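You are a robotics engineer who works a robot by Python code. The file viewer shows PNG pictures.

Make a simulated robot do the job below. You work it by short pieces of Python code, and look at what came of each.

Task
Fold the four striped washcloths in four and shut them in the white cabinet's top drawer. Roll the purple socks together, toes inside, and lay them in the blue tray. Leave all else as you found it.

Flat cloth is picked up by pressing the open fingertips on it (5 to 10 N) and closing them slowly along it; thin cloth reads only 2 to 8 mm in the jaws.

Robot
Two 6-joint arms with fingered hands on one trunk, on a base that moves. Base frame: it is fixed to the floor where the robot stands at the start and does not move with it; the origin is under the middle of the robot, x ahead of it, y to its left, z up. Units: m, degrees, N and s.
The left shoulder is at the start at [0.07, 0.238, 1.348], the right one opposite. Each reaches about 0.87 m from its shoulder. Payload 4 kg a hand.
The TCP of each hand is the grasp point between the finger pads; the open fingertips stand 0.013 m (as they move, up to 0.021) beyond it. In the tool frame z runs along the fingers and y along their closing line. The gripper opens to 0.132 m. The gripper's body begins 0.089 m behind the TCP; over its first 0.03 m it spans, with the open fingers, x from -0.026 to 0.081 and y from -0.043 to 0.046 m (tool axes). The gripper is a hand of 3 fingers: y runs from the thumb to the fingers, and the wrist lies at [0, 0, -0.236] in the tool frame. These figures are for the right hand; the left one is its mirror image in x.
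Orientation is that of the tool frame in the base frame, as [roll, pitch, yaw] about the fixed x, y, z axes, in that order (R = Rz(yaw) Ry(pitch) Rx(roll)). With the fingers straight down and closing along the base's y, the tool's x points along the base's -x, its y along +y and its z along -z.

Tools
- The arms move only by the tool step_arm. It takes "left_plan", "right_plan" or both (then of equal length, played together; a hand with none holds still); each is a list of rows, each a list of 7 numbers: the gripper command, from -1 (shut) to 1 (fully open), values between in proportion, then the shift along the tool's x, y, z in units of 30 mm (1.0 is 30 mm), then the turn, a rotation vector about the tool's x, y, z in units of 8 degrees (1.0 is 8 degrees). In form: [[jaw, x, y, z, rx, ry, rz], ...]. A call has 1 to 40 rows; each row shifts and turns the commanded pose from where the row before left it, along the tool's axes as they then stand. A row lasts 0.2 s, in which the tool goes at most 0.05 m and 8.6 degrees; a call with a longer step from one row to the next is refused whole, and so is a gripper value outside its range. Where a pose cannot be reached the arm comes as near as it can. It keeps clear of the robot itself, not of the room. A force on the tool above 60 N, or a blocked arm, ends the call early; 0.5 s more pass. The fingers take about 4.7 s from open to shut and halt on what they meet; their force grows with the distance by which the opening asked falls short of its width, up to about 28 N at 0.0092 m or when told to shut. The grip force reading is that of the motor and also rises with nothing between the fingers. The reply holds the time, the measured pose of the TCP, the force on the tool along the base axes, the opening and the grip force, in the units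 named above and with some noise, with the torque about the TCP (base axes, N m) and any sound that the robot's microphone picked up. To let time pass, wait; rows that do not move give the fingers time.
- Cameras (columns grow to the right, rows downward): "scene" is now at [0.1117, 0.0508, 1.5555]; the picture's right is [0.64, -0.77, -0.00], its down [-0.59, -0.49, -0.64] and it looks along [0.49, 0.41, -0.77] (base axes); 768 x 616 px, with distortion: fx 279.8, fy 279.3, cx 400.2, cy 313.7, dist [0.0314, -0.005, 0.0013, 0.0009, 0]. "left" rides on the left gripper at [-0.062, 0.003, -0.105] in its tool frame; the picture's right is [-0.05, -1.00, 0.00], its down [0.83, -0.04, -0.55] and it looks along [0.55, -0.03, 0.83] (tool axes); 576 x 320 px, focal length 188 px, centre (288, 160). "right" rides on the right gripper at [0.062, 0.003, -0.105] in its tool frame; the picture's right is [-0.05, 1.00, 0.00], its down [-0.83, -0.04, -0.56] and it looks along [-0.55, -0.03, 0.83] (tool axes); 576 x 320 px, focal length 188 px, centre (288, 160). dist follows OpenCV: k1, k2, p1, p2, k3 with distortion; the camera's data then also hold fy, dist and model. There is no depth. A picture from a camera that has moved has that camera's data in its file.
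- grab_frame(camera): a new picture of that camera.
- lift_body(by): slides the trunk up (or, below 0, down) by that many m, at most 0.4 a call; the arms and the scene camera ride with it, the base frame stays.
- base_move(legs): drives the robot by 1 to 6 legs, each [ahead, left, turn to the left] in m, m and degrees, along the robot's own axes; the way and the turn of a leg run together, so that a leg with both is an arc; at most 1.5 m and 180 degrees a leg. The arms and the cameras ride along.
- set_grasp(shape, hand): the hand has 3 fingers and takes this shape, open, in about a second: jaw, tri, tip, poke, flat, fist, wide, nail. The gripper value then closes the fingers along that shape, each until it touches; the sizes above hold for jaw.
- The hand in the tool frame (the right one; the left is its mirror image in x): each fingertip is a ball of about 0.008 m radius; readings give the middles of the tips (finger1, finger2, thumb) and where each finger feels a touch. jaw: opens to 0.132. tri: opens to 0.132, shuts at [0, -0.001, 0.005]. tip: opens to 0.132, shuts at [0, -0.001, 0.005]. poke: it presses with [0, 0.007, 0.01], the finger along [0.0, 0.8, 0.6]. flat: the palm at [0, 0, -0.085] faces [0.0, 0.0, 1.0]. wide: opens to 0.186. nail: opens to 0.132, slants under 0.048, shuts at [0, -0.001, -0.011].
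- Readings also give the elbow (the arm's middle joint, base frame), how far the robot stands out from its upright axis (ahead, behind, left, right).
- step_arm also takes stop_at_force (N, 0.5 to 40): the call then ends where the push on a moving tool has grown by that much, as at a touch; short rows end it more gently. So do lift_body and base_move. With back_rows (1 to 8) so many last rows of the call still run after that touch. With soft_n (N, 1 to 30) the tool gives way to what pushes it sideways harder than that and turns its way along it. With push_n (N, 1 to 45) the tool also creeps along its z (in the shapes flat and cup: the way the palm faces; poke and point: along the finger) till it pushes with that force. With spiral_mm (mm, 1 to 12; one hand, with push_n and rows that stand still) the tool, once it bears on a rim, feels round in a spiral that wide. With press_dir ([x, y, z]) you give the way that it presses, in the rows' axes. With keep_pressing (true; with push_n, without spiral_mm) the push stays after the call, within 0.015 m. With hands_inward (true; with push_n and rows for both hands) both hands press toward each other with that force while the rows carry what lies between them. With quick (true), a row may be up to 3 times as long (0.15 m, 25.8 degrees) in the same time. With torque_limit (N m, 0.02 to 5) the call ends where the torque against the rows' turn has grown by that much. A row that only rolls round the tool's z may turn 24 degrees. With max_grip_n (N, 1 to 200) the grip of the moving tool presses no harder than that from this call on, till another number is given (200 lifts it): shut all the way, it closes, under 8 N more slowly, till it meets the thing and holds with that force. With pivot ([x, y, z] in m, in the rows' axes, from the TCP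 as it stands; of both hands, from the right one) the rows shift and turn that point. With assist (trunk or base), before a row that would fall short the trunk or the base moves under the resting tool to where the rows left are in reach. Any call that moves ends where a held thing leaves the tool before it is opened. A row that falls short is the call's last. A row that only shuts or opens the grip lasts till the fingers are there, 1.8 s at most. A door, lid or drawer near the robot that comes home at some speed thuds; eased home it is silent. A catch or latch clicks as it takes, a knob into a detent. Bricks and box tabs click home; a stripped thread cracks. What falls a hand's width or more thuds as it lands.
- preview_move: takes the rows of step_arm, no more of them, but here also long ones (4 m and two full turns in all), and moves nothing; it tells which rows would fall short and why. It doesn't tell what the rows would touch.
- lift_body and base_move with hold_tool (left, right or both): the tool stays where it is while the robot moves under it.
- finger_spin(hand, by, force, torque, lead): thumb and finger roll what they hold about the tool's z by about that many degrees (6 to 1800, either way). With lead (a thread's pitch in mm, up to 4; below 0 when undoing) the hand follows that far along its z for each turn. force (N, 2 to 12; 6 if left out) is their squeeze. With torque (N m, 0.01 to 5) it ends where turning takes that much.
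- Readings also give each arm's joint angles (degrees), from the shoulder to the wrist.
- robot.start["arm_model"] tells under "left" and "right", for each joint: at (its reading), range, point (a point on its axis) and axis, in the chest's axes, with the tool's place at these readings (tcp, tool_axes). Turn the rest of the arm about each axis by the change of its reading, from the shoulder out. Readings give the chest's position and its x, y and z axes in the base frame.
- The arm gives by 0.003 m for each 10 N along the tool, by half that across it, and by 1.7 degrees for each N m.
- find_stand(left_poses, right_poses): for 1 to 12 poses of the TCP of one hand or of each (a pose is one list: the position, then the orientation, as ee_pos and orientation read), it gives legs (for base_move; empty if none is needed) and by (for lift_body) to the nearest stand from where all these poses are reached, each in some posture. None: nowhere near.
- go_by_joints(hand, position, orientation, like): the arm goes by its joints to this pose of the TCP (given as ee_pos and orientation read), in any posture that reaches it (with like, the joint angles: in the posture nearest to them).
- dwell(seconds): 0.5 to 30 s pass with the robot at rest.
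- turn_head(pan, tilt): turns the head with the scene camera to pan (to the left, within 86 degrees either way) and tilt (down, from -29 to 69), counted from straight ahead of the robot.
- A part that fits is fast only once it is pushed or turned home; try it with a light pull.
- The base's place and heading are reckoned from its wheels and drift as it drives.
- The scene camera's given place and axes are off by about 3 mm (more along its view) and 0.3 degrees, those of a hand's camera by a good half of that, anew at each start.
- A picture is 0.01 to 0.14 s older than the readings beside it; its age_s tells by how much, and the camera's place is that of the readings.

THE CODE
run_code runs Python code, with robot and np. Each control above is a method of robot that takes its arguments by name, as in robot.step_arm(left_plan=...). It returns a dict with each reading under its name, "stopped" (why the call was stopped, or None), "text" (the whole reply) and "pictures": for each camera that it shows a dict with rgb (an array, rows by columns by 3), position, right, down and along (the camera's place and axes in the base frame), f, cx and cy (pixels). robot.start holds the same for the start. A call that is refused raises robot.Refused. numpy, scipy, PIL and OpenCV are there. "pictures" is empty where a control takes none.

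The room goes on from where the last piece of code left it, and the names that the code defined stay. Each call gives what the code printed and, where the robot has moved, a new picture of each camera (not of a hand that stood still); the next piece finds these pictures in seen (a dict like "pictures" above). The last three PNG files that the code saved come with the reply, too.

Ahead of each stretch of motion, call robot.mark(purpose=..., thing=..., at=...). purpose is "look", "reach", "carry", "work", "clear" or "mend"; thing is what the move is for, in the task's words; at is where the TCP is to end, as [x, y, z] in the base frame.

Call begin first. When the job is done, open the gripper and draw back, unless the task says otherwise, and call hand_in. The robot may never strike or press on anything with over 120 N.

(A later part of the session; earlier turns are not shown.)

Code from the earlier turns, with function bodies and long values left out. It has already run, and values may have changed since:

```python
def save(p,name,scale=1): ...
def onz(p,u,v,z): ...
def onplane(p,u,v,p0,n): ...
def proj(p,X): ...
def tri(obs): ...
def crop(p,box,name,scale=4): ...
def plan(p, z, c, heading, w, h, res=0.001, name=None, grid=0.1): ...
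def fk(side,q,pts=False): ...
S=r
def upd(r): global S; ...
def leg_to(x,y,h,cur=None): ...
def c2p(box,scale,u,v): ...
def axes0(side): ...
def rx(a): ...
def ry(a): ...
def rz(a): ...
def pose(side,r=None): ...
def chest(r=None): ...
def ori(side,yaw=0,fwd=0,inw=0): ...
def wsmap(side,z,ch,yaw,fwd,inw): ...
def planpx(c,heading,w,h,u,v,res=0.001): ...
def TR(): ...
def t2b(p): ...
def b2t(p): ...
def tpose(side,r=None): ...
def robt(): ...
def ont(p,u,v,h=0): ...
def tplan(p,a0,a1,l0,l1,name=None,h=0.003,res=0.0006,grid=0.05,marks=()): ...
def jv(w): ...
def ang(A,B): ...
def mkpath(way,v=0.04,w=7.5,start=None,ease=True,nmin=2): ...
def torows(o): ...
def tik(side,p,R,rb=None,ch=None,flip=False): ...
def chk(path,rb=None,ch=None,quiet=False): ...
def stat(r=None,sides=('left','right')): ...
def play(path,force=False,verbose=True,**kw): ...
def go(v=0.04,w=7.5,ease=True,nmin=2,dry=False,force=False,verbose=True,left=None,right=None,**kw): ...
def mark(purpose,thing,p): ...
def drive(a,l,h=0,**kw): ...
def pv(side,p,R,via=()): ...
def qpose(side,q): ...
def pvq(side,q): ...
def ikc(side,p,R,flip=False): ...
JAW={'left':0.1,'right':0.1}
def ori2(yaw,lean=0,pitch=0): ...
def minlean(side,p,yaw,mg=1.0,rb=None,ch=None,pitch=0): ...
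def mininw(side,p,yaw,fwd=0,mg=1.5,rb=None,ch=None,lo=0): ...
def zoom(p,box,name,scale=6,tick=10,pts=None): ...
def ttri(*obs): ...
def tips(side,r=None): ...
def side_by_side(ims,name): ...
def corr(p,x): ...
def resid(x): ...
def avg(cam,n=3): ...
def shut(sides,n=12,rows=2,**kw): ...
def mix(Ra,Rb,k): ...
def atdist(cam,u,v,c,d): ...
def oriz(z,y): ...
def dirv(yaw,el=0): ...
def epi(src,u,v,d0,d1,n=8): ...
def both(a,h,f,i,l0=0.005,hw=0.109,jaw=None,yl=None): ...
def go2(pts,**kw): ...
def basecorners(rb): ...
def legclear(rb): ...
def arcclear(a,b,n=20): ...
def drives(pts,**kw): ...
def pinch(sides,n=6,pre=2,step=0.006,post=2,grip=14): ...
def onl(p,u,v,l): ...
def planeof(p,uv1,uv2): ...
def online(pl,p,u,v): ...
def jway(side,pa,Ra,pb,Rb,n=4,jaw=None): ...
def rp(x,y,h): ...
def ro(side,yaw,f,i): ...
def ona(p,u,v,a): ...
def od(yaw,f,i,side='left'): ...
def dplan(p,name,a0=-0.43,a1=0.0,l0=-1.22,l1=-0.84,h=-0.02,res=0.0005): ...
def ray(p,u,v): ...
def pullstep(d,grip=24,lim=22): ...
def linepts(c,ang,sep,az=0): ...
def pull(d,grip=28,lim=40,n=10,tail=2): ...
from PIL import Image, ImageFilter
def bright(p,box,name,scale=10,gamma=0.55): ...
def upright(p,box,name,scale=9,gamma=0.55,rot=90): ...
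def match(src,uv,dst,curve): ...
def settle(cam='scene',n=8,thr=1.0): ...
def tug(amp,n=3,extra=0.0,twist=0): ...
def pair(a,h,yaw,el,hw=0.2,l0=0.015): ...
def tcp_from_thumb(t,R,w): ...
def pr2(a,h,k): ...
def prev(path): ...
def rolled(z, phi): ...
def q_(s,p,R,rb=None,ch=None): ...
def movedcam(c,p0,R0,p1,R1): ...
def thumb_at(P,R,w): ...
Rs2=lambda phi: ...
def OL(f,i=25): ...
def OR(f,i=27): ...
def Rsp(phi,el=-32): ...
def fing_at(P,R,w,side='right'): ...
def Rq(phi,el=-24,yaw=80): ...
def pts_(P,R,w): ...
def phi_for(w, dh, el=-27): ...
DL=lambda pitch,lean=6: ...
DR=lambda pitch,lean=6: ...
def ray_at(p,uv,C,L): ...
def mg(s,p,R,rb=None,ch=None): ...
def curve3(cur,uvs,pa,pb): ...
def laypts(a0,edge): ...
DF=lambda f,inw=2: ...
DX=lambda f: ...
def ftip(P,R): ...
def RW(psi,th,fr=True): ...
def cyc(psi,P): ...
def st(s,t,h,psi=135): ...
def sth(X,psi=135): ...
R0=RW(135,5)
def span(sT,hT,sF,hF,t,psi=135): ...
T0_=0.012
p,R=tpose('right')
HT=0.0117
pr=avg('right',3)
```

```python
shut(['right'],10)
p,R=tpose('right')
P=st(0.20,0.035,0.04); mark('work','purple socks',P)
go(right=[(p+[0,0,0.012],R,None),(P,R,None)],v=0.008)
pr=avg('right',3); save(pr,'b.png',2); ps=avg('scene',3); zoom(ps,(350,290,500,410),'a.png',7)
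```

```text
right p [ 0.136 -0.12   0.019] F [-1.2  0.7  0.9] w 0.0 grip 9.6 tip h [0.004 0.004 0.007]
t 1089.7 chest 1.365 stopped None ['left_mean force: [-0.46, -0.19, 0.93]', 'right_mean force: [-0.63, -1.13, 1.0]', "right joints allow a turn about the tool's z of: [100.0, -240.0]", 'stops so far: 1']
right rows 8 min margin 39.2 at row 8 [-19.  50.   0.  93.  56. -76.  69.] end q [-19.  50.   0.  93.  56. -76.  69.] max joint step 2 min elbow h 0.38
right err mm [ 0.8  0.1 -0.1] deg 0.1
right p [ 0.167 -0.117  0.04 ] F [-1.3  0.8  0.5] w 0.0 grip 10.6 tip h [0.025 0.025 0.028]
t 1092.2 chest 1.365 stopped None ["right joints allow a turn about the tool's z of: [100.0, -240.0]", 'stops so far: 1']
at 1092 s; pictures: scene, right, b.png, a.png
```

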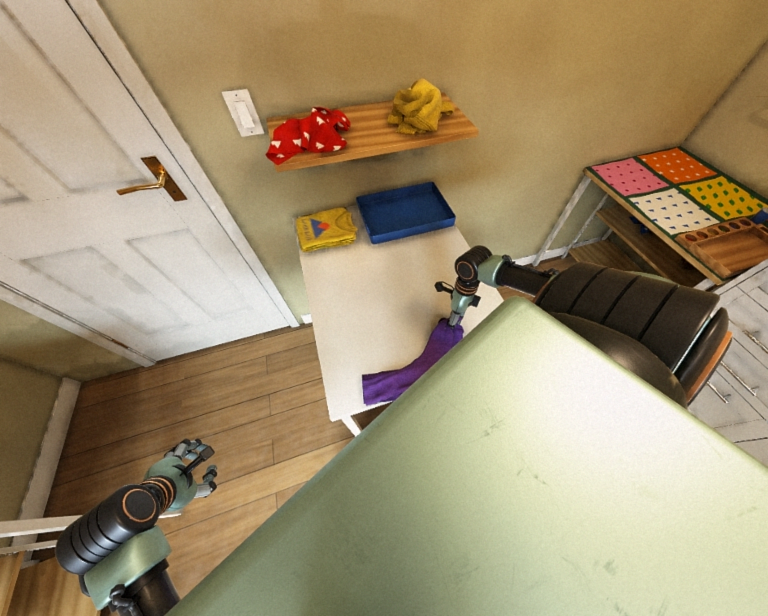

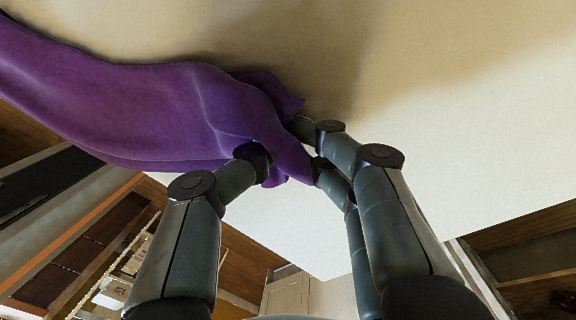

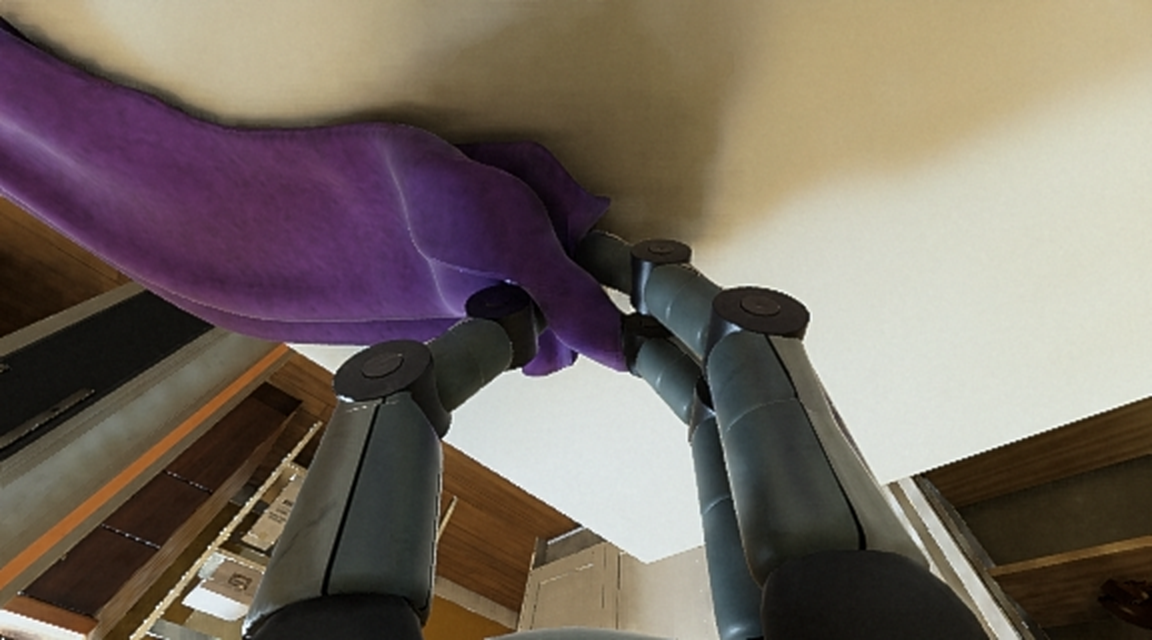

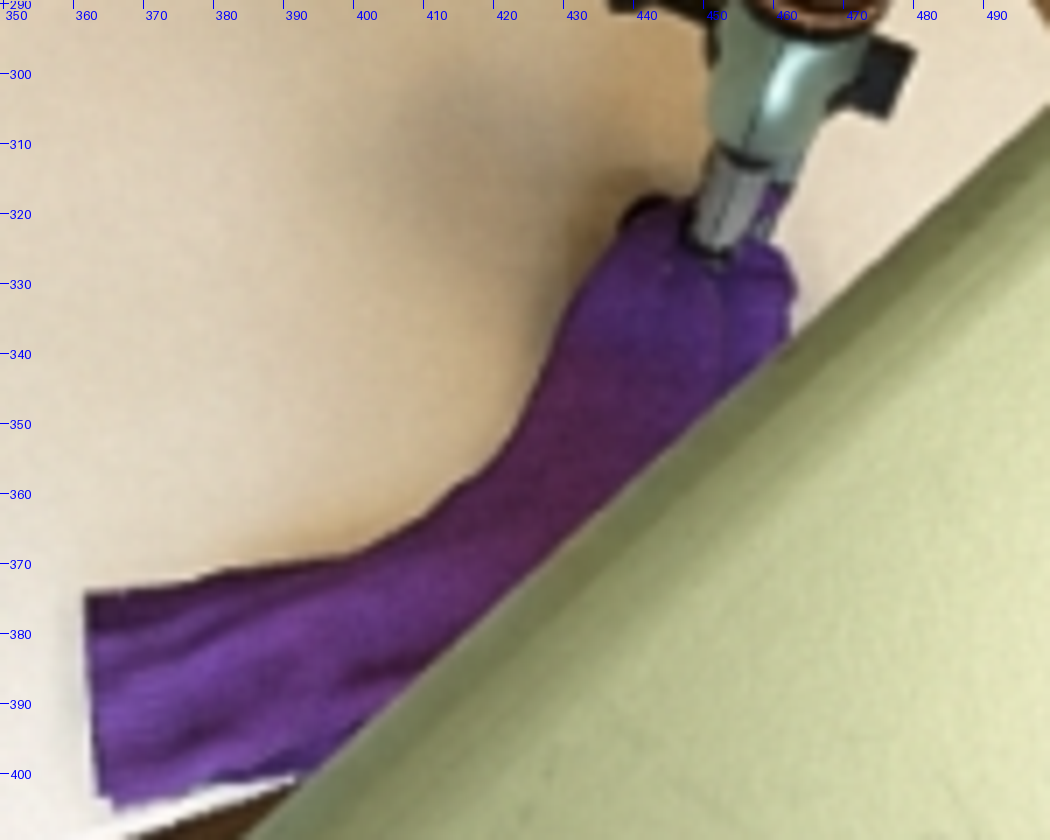

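```python
p,R=tpose('right')
P=np.array([0.228,-0.14,0.036]); mark('work','purple socks',P)
go(right=[(P,RW(140,5),None)],v=0.011)
pr=avg('right',3); save(pr,'b.png',2); ps=avg('scene',3); tplan(ps,-0.05,0.32,-0.26,0.26,'a.png',0.006)
```

```text
right rows 8 min margin 35.1 at row 8 [ -5.  46.   0.  79.  51. -80.  54.] end q [ -5.  46.   0.  79.  51. -80.  54.] max joint step 2 min elbow h 0.36
right err mm [-0.6 -0.3  0.3] deg 0.4
right p [ 0.227 -0.14   0.036] F [-1.5  0.9  0.6] w 0.0 grip 10.3 tip h [0.021 0.021 0.024]
t 1094.5 chest 1.365 stopped None ["right joints allow a turn about the tool's z of: [110.0, -220.0]", 'stops so far: 1']
at 1095 s; pictures: scene, right, b.png, a.png
```

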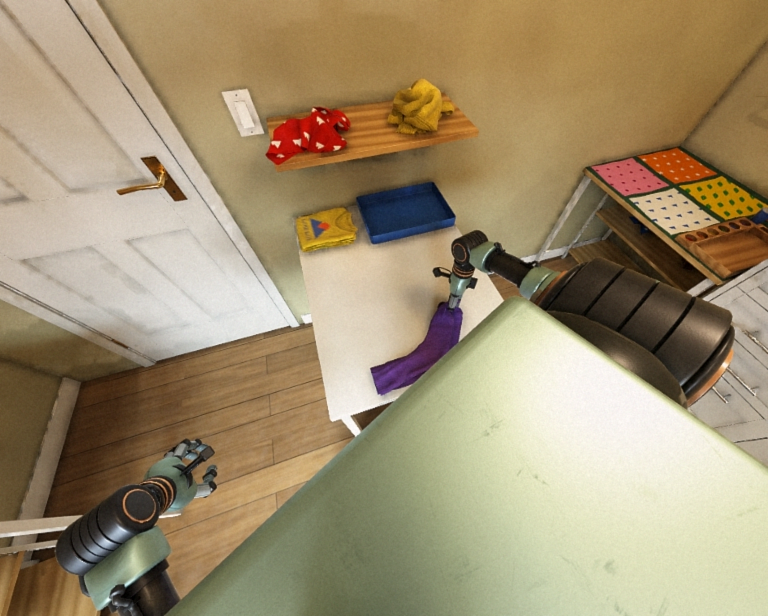

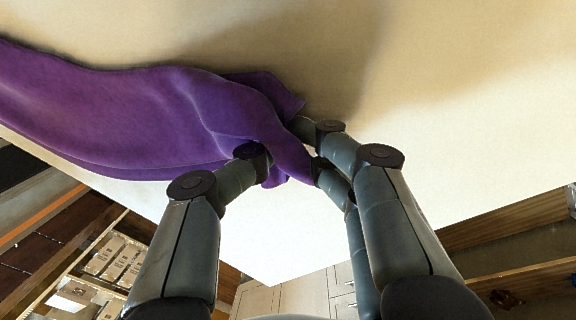

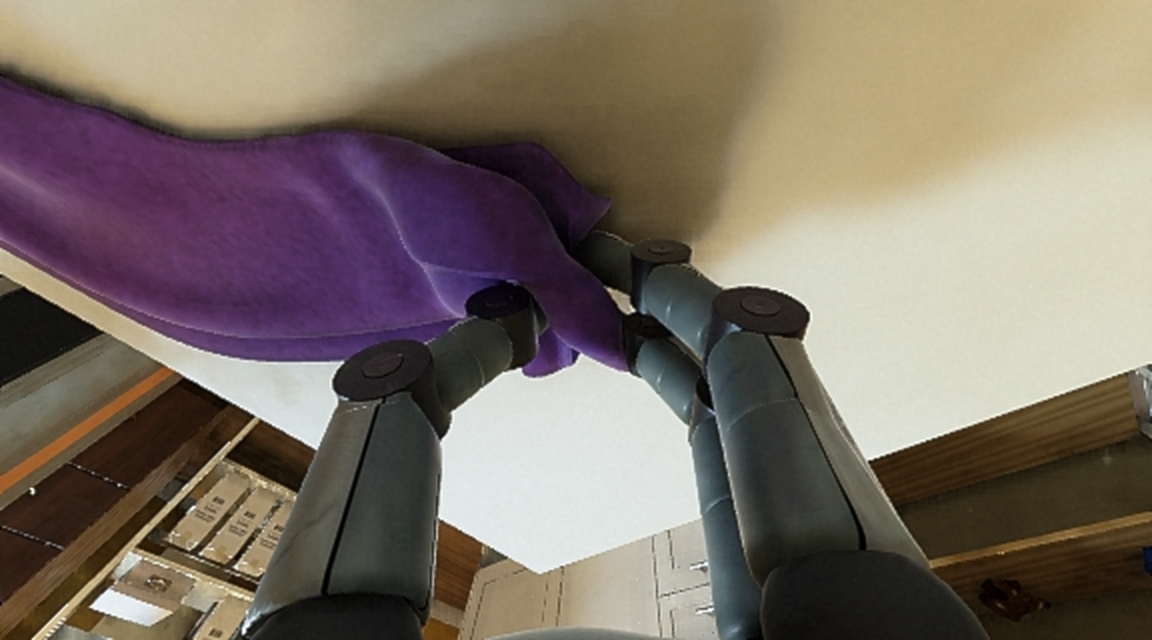

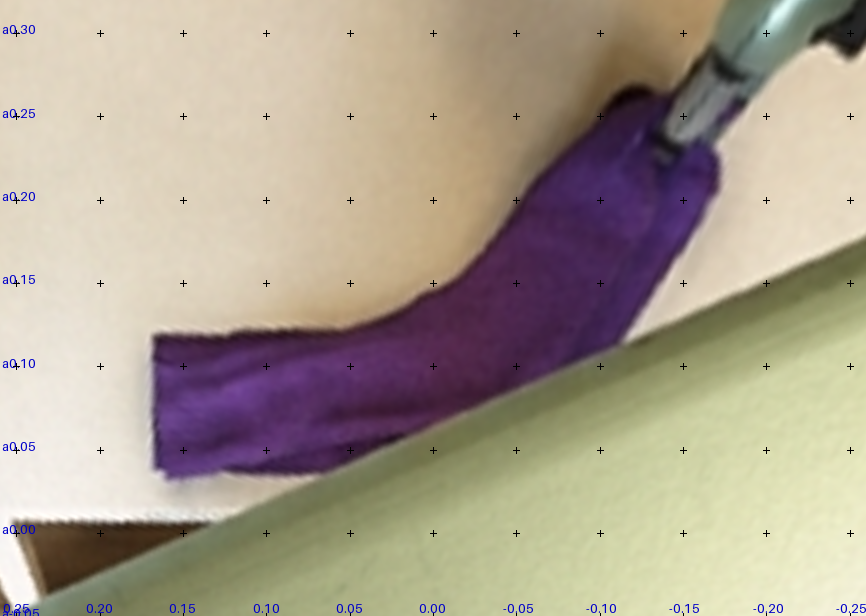

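```python
PSI=141
d=dirv(PSI,0); T=tips('right')[2]; print(T)
def TH_(x,h): return np.array([T[0],T[1],0])+x*d+[0,0,h]
pts=[(thumb_at(TH_(x,h),RW(PSI,th),0.0),RW(PSI,th),None) for x,h,th in [(0.008,0.042,-15),(0.028,0.042,-40),(0.044,0.032,-56)]]
mark('work','purple socks',pts[-1][0])
go(right=pts,v=0.012,w=6)
pr=avg('right',3); save(pr,'b.png',2); ps=avg('scene',3); zoom(ps,(380,270,500,400),'a.png',7)
```

```text
[ 0.219 -0.134  0.032]
right rows 13 min margin 20.0 at row 13 [-27.  11.   0. 100. -50. -60.  90.] end q [-27.  11.   0. 100. -50. -60.  90.] max joint step 11 min elbow h 0.29
right err mm [-0.3  0.1  0.1] deg 0.6
right p [ 0.186 -0.107  0.042] F [-1.2  0.6  0.1] w 0.0 grip 10.0 tip h [0.037 0.036 0.023]
t 1097.7 chest 1.365 stopped None ["right joints allow a turn about the tool's z of: [80.0, -260.0]", 'stops so far: 1']
at 1098 s; pictures: scene, right, b.png, a.png
```

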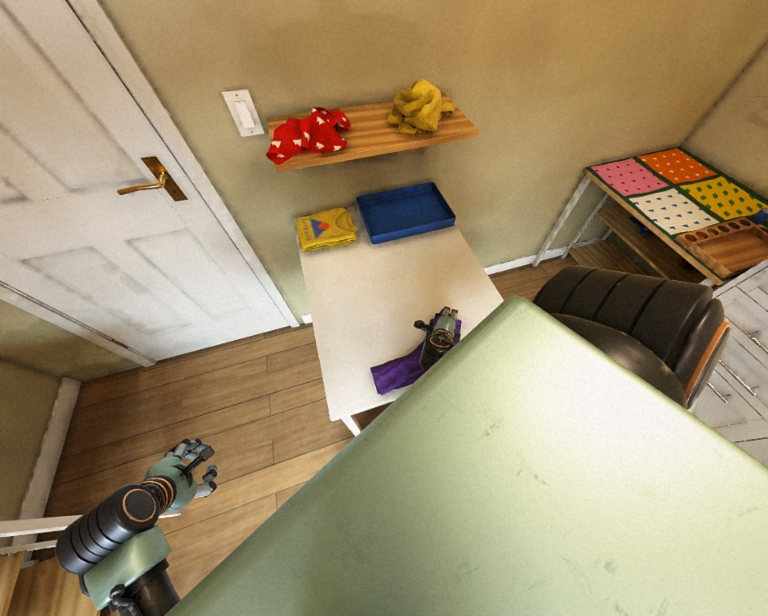

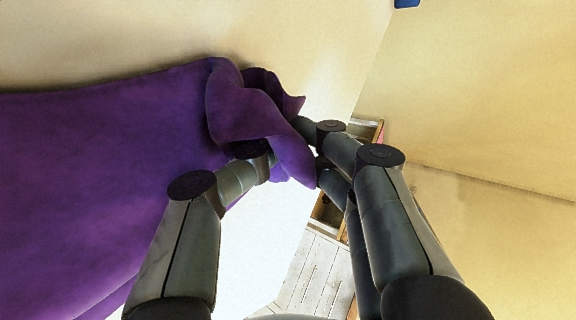

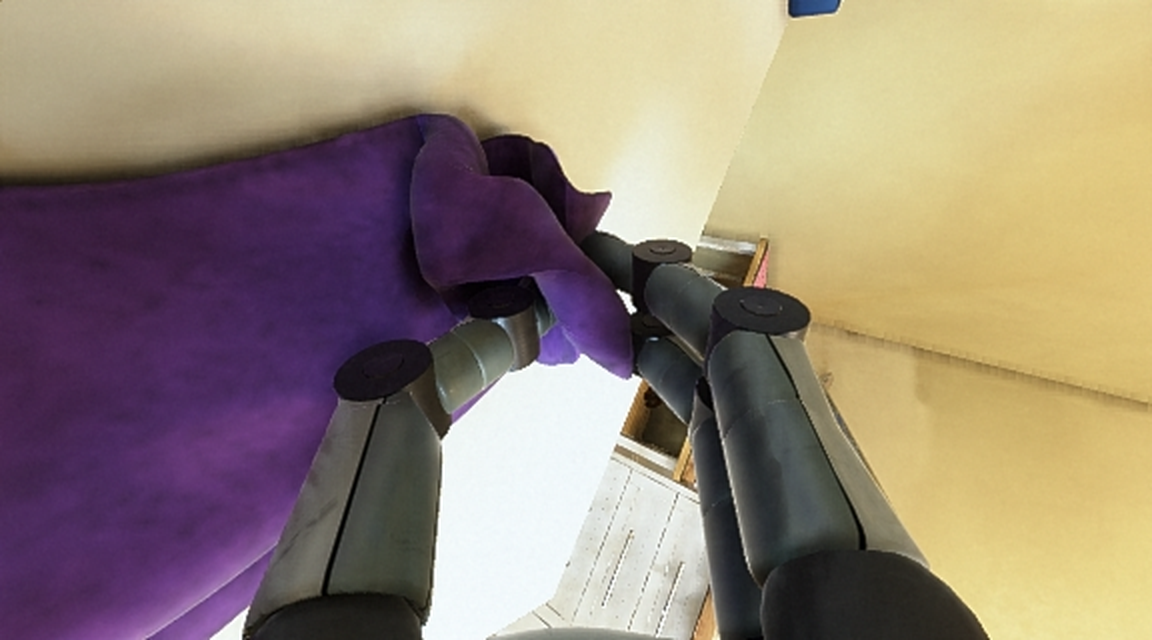

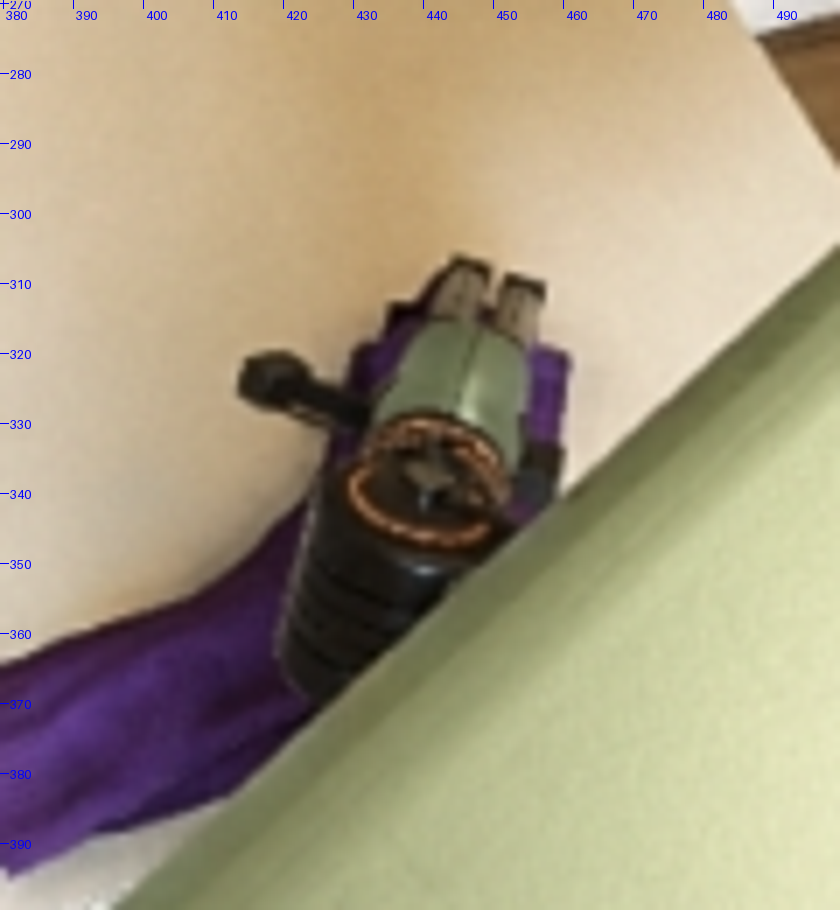

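```python
def xy(X,O=None,psi=None):
    psi=PSI if psi is None else psi; O=T if O is None else O
    v=np.array(X)-[O[0],O[1],0]; return np.array([v@dirv(psi,0),v@dirv(psi-90,0),X[2]]).round(3)
print('tips',[xy(x) for x in tips('right')],'cam',xy(b2t(pr['position'])))
for nm,uv,hs in [('edge',(100,87),[0.008]),('edge2',(208,58),[0.008]),('nose',(236,60),[0.012]),('low nose',(262,68),[0.012,0.025]),('ridge',(206,105),[0.012,0.025]),('ridge2',(216,142),[0.012,0.025]),('low corner',(305,96),[0.02,0.035]),('near edge',(228,210),[0.005])]:
    print(nm,[xy(ont(pr,*uv,h)) for h in hs])
print('scene',[xy(ont(ps,*uv,0.015)) for uv in [(430,319),(435,313),(461,320),(456,319)]])
im=zoom(pr,(170,30,350,210),None,6); im=Image.fromarray((255*(np.asarray(im)/255.)**0.6).astype(np.uint8)); im.save('b.png')
```

```text
tips [array([0.032, 0.012, 0.045]), array([ 0.034, -0.012,  0.044]), array([ 0.043, -0.   ,  0.031])] cam [0.129 0.062 0.106]
edge [array([0.109, 0.05 , 0.008])]
edge2 [array([0.061, 0.054, 0.008])]
nose [array([0.046, 0.052, 0.012])]
low nose [array([0.025, 0.045, 0.012]), array([0.039, 0.047, 0.025])]
ridge [array([0.072, 0.033, 0.012]), array([0.08 , 0.037, 0.025])]
ridge2 [array([0.073, 0.011, 0.012]), array([0.081, 0.018, 0.025])]
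low corner [array([-0.018,  0.017,  0.02 ]), array([0.008, 0.024, 0.035])]
near edge [array([ 0.075, -0.049,  0.005])]
scene [array([0.053, 0.055, 0.015]), array([0.025, 0.046, 0.015]), array([ 0.022, -0.039,  0.015]), array([ 0.024, -0.023,  0.015])]
at 1098 s; pictures: b.png
```

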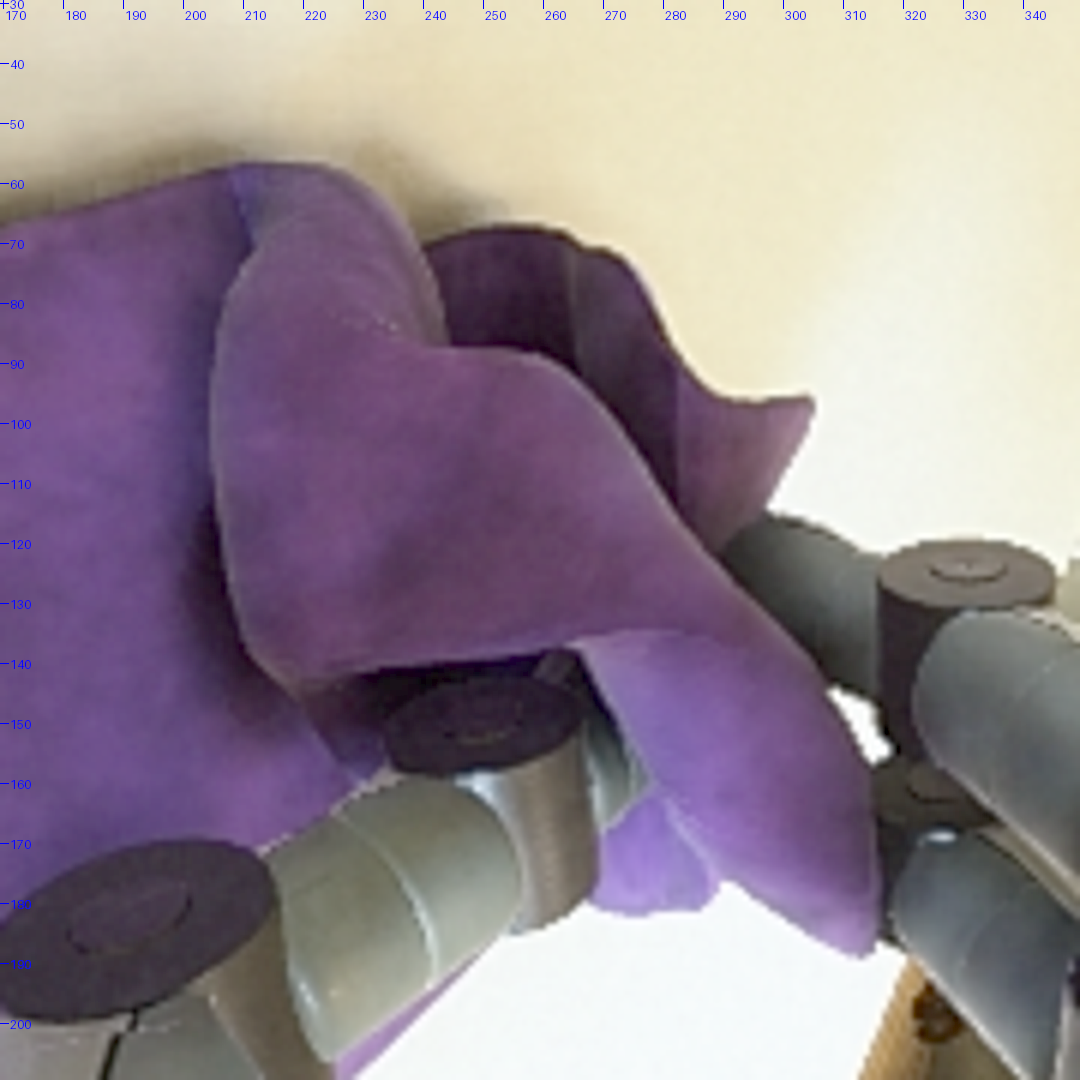

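```python
R=RW(PSI,-56)
mark('work','purple socks',thumb_at(TH_(0.068,0.031),R,0.0))
go(right=[(thumb_at(TH_(0.068,0.031),R,0.0),R,None)],v=0.009,verbose=False)
pr1=avg('right',2)
R2=RW(PSI,-42)
mark('clear','purple socks',thumb_at(TH_(0.11,0.06),R2,0.03))
go(right=[(thumb_at(TH_(0.07,0.031),R,0.024),R,0.024),(thumb_at(TH_(0.105,0.034),R,0.03),R,0.03),(thumb_at(TH_(0.115,0.06),R2,0.04),R2,0.04)],v=0.012)
def bright(p,box,name,scale=4,g=0.6,tick=10):
    im=zoom(p,box,None,scale,tick); im=Image.fromarray((255*(np.asarray(im)/255.)**g).astype(np.uint8)); im.save(name)
pr=avg('right',3); bright(pr,(100,20,400,240),'b.png'); bright(pr1,(100,20,400,240),'c.png'); ps=avg('scene',3); bright(ps,(380,270,500,400),'a.png',7)
```

```text
right rows 11 min margin 11.6 at row 8 [-32.   2.   0. 107. -56. -60.  87.] end q [-32.  12.   0. 119. -30. -73.  76.] max joint step 12 min elbow h 0.29
right err mm [-0.3 -0.2  0.5] deg 0.2
right p [ 0.144 -0.074  0.083] F [-1.5  0.7  0.4] w 0.0392 grip 0.1 tip h [0.091 0.089 0.052]
t 1102.8 chest 1.365 stopped None ["right joints allow a turn about the tool's z of: [90.0, -240.0]", 'stops so far: 1']
at 1103 s; pictures: scene, right, b.png, c.png, a.png
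```

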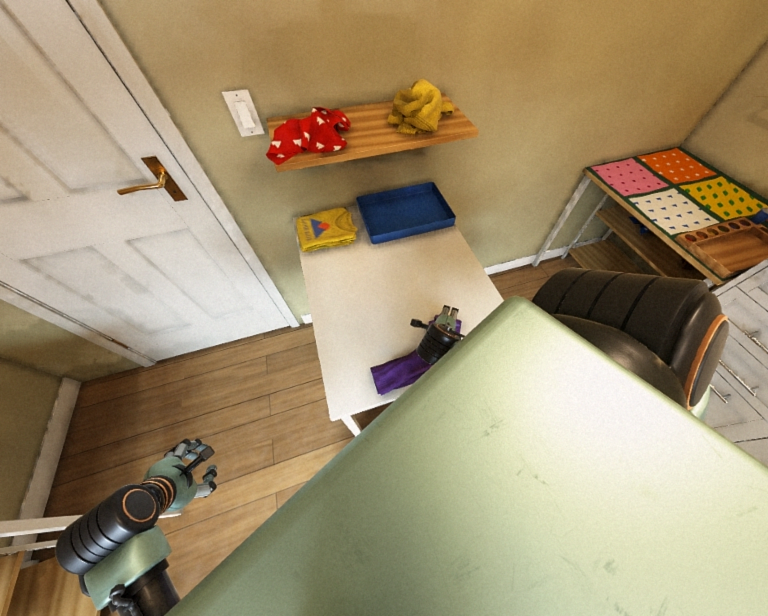

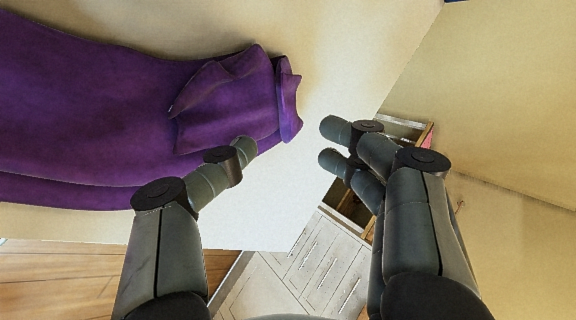

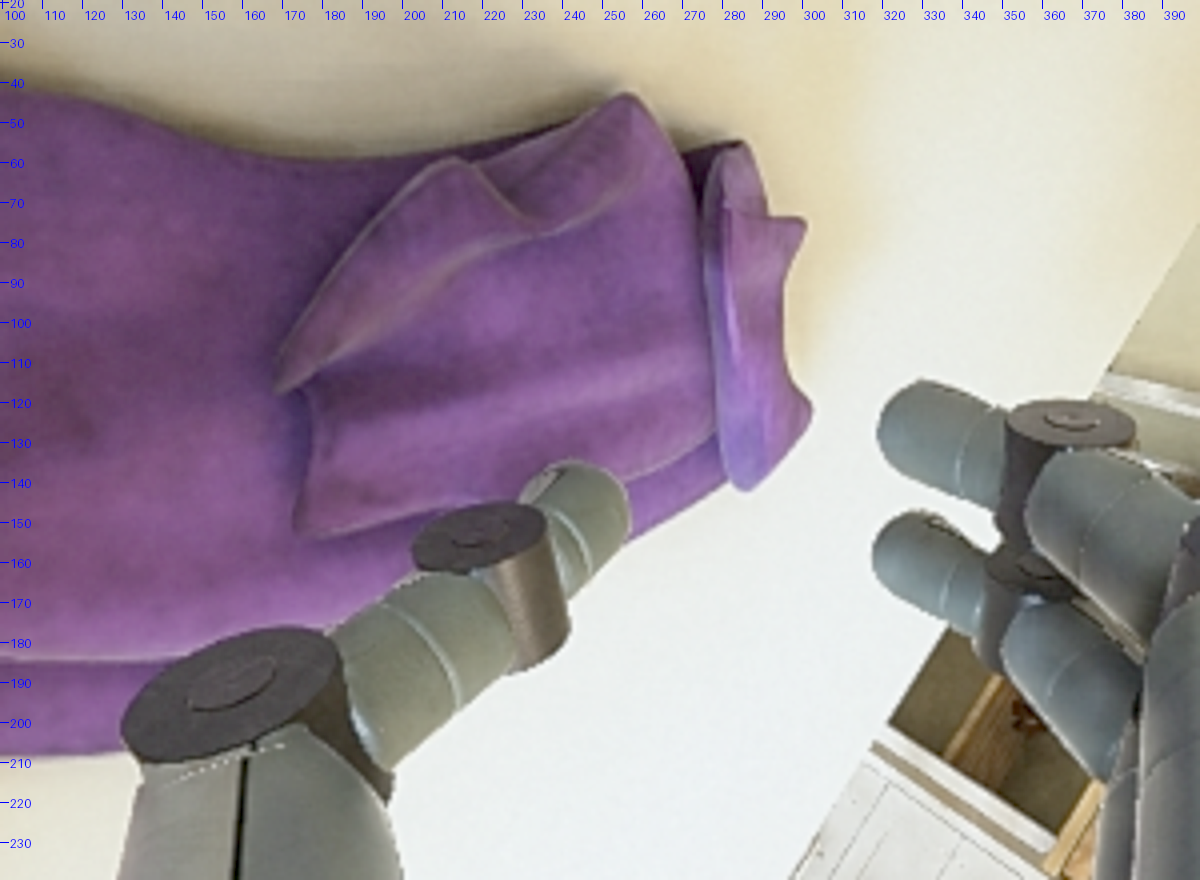

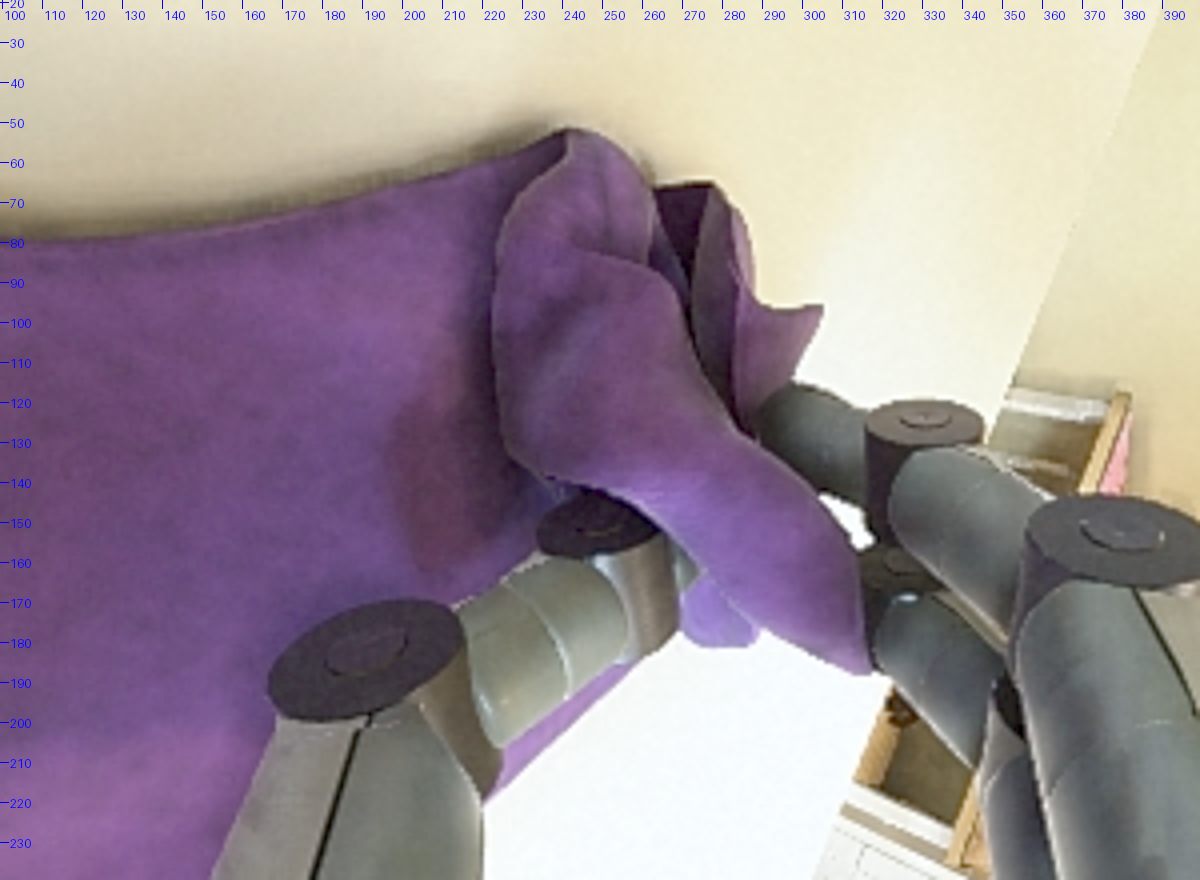

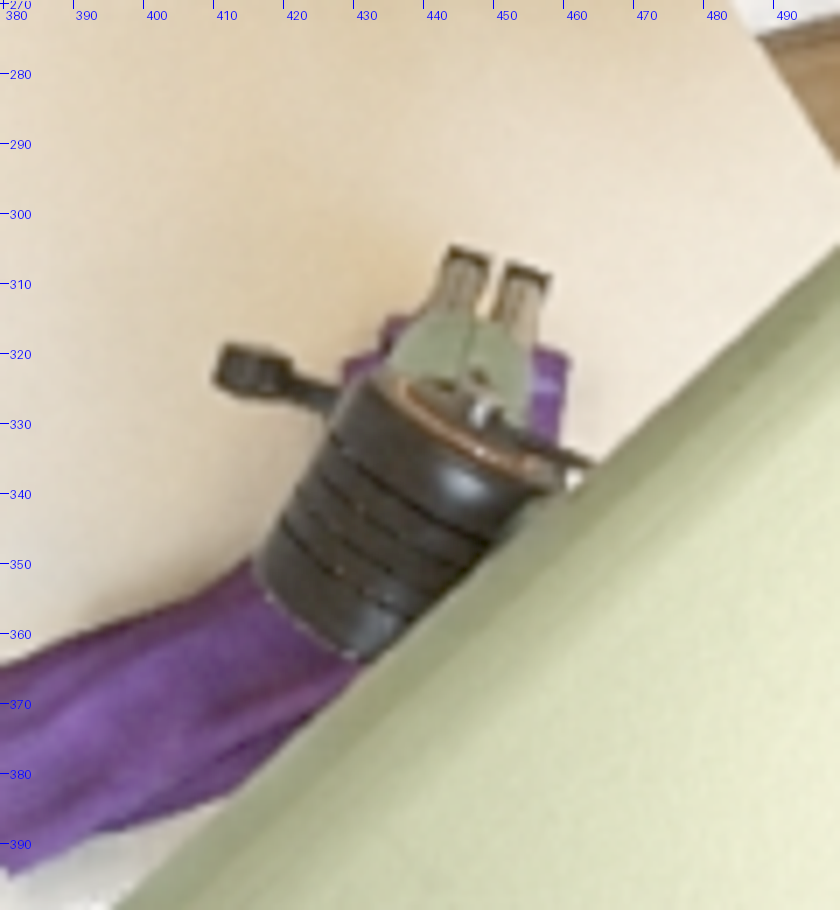

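```python
for nm,uv,hs in [('up nose far',(256,43),[0.012]),('up nose',(272,90),[0.012]),('up tip',(172,150),[0.012]),('up tip far',(168,116),[0.014]),('low crest',(276,100),[0.02,0.03]),('low far corner',(284,55),[0.01,0.02]),('low end',(296,100),[0.015,0.025]),('low near',(286,142),[0.012,0.022]),('low endc',(301,75),[0.015,0.025]),('far edge',(160,57),[0.006]),('far edge',(100,41),[0.006]),('near edge low',(120,208),[0.004]),('near edge up',(120,185),[0.007]),('near edge low2',(262,152),[0.004])]:
    print(nm,[xy(ont(pr,*uv,h)) for h in hs])
print(ttri((pr,284,55),(ps,435,315)), ttri((pr,286,142),(ps,460.5,320.5)), ttri((pr,256,43),(ps,428.5,321.5)))
print(xy(ttri((pr,284,55),(ps,435,315))[0]),xy(ttri((pr,286,142),(ps,460.5,320.5))[0]),xy(ttri((pr,256,43),(ps,428.5,321.5))[0]))
```

```text
up nose far [array([0.064, 0.057, 0.012])]
up nose [array([0.052, 0.018, 0.012])]
up tip [array([ 0.151, -0.006,  0.012])]
up tip far [array([0.145, 0.02 , 0.014])]
low crest [array([0.055, 0.011, 0.02 ]), array([0.062, 0.014, 0.03 ])]
low far corner [array([0.033, 0.046, 0.01 ]), array([0.041, 0.047, 0.02 ])]
low end [array([0.024, 0.002, 0.015]), array([0.033, 0.006, 0.025])]
low near [array([ 0.039, -0.044,  0.012]), array([ 0.048, -0.037,  0.022])]
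low endc [array([0.015, 0.026, 0.015]), array([0.025, 0.029, 0.025])]
far edge [array([0.134, 0.054, 0.006])]
far edge [array([0.16 , 0.065, 0.006])]
near edge low [array([ 0.198, -0.039,  0.004])]
near edge up [array([ 0.189, -0.02 ,  0.007])]
near edge low2 [array([ 0.069, -0.048,  0.004])]
(array([ 0.23 , -0.084, -0.001]), array([0.4, 0.1])) (array([ 0.166, -0.142,  0.02 ]), array([6.6, 2.4])) (array([ 0.212, -0.054,  0.002]), array([0.7, 0.2]))
[ 0.023  0.045 -0.001] [ 0.036 -0.04   0.02 ] [0.056 0.057 0.002]
at 1103 s; pictures: none, as the robot has not moved
```

```python
O=np.array([T[0],T[1],0.0])
def XP(x,t,h,psi=None):
    psi=PSI if psi is None else psi
    return O+x*dirv(psi,0)+t*dirv(psi-90,0)+[0,0,h]
def sp(xT,hT,xF,hF,t,psi=None,yaw=None):
    psi=PSI if psi is None else psi
    dd=np.hypot(xT-xF,hT-hF); th=np.degrees(np.arctan2(hT-hF,xT-xF))-np.degrees(0.001/dd)
    R=RW(psi if yaw is None else yaw,th); w=max(dd-0.017,0.0)
    return (thumb_at(XP(xT,t,hT,psi),R,w),R,w)
tgt=sp(0.05,0.05,0.002,0.028,0.002)
mark('reach','purple socks',tgt[0])
go(right=[(XP(0.075,0.002,0.08),RW(PSI,-8),0.036),tgt],v=0.02,w=7)
pr1=pr; pr=avg('right',3); bright(pr,(130,20,430,240),'b.png'); ps=avg('scene',3); bright(ps,(380,270,500,400),'a.png',7)
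```

```text
right rows 12 min margin 22.2 at row 12 [  3.  43.   0.  66.  61. -93.  44.] end q [  3.  43.   0.  66.  61. -93.  44.] max joint step 13 min elbow h 0.31
right err mm [ 0.7 -0.4 -1.1] deg 0.3
right p [ 0.203 -0.118  0.042] F [-1.1  0.6  0.5] w 0.0364 grip 0.1 tip h [0.018 0.019 0.041]
t 1106.1 chest 1.365 stopped None ["right joints allow a turn about the tool's z of: [120.0, -210.0]", 'stops so far: 1']
at 1106 s; pictures: scene, right, b.png, a.png
```

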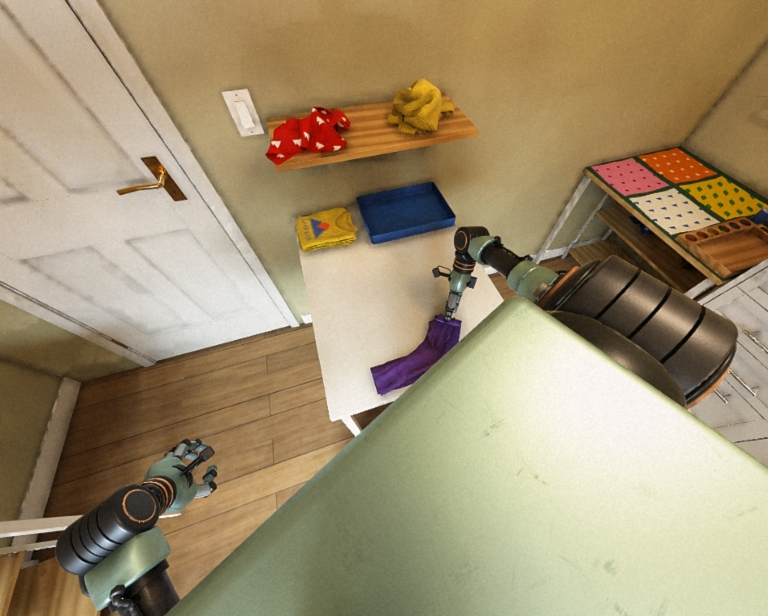

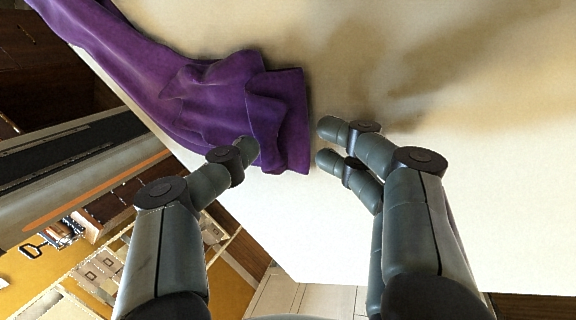

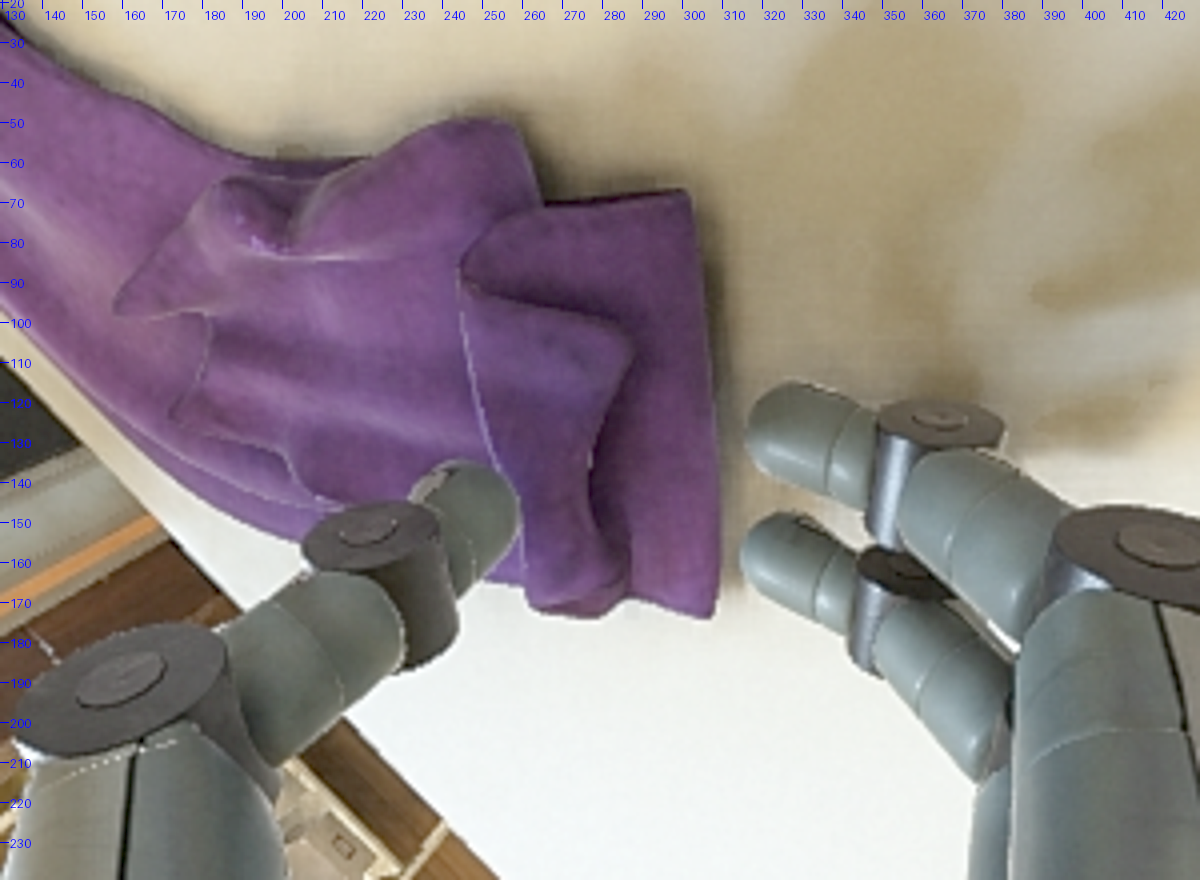

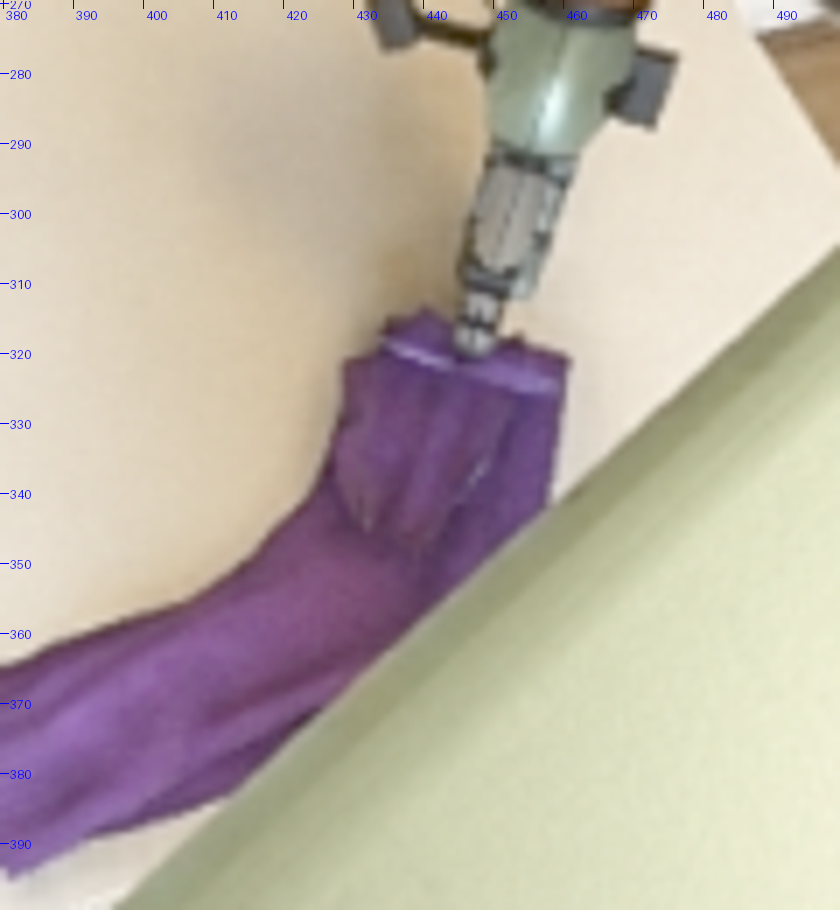

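```python
for nm,a,b in [('nose far',(302,67),(284,55)),('hem far',(288,106),(301,75)),('hem near',(286,158),(302,122)),('crest far',(245,88),(277,72)),('up nose far',(255,50),(258,44)),('up tip far',(158,97),(168,116)),('up tip near',(171,125),(173,152))]:
    X,e=ttri((pr,)+a,(pr1,)+b); print(nm,xy(X),e)
print('nose',xy(ont(pr,306,110,0.006)),xy(ont(pr,308,172,0.006)),'crest',xy(ont(pr,252,130,0.02)))
print([xy(x) for x in tips('right')])
```

```text
nose far [0.028 0.045 0.005] [0.2 0.1]
hem far [0.029 0.028 0.029] [2.9 2. ]
hem near [ 0.032 -0.015  0.031] [1.4 1.1]
crest far [0.059 0.036 0.031] [0.4 0.4]
up nose far [0.061 0.056 0.01 ] [0.3 0.2]
up tip far [0.147 0.026 0.034] [0.1 0.2]
up tip near [ 0.152 -0.001  0.03 ] [1.5 2.2]
nose [0.025 0.016 0.006] [ 0.023 -0.043  0.006] crest [ 0.067 -0.     0.02 ]
[array([0.001, 0.014, 0.026]), array([ 0.001, -0.01 ,  0.027]), array([0.049, 0.002, 0.049])]
at 1106 s; pictures: none, as the robot has not moved
```

```python
t0=0.002
a1=sp(0.055,0.030,0.004,0.013,t0); a2=sp(0.055,0.019,0.010,HT,t0); a3=sp(0.054,0.018,0.022,HT,t0)
mark('work','purple socks',a3[0])
go(right=[a1,a2,a3],v=[0.008,0.005,0.003],max_grip_n=9)
print([xy(x) for x in tips('right')])
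pr=avg('right',3); bright(pr,(130,20,430,240),'b.png')
```

```text
right rows 8 min margin 23.1 at row 1 [  3.  43.   0.  66.  61. -92.  44.] end q [ -8.  42.   0.  82.  51. -81.  55.] max joint step 6 min elbow h 0.35
right err mm [-0.1  0.4  0.6] deg 0.4
right p [ 0.192 -0.109  0.02 ] F [-1.2  0.4  0.9] w 0.0112 grip 0.9 tip h [0.006 0.006 0.01 ]
t 1108.8 chest 1.365 stopped None ["right joints allow a turn about the tool's z of: [110.0, -220.0]", 'stops so far: 1']
[array([0.026, 0.014, 0.014]), array([ 0.026, -0.01 ,  0.014]), array([0.049, 0.002, 0.018])]
at 1109 s; pictures: scene, right, b.png
```

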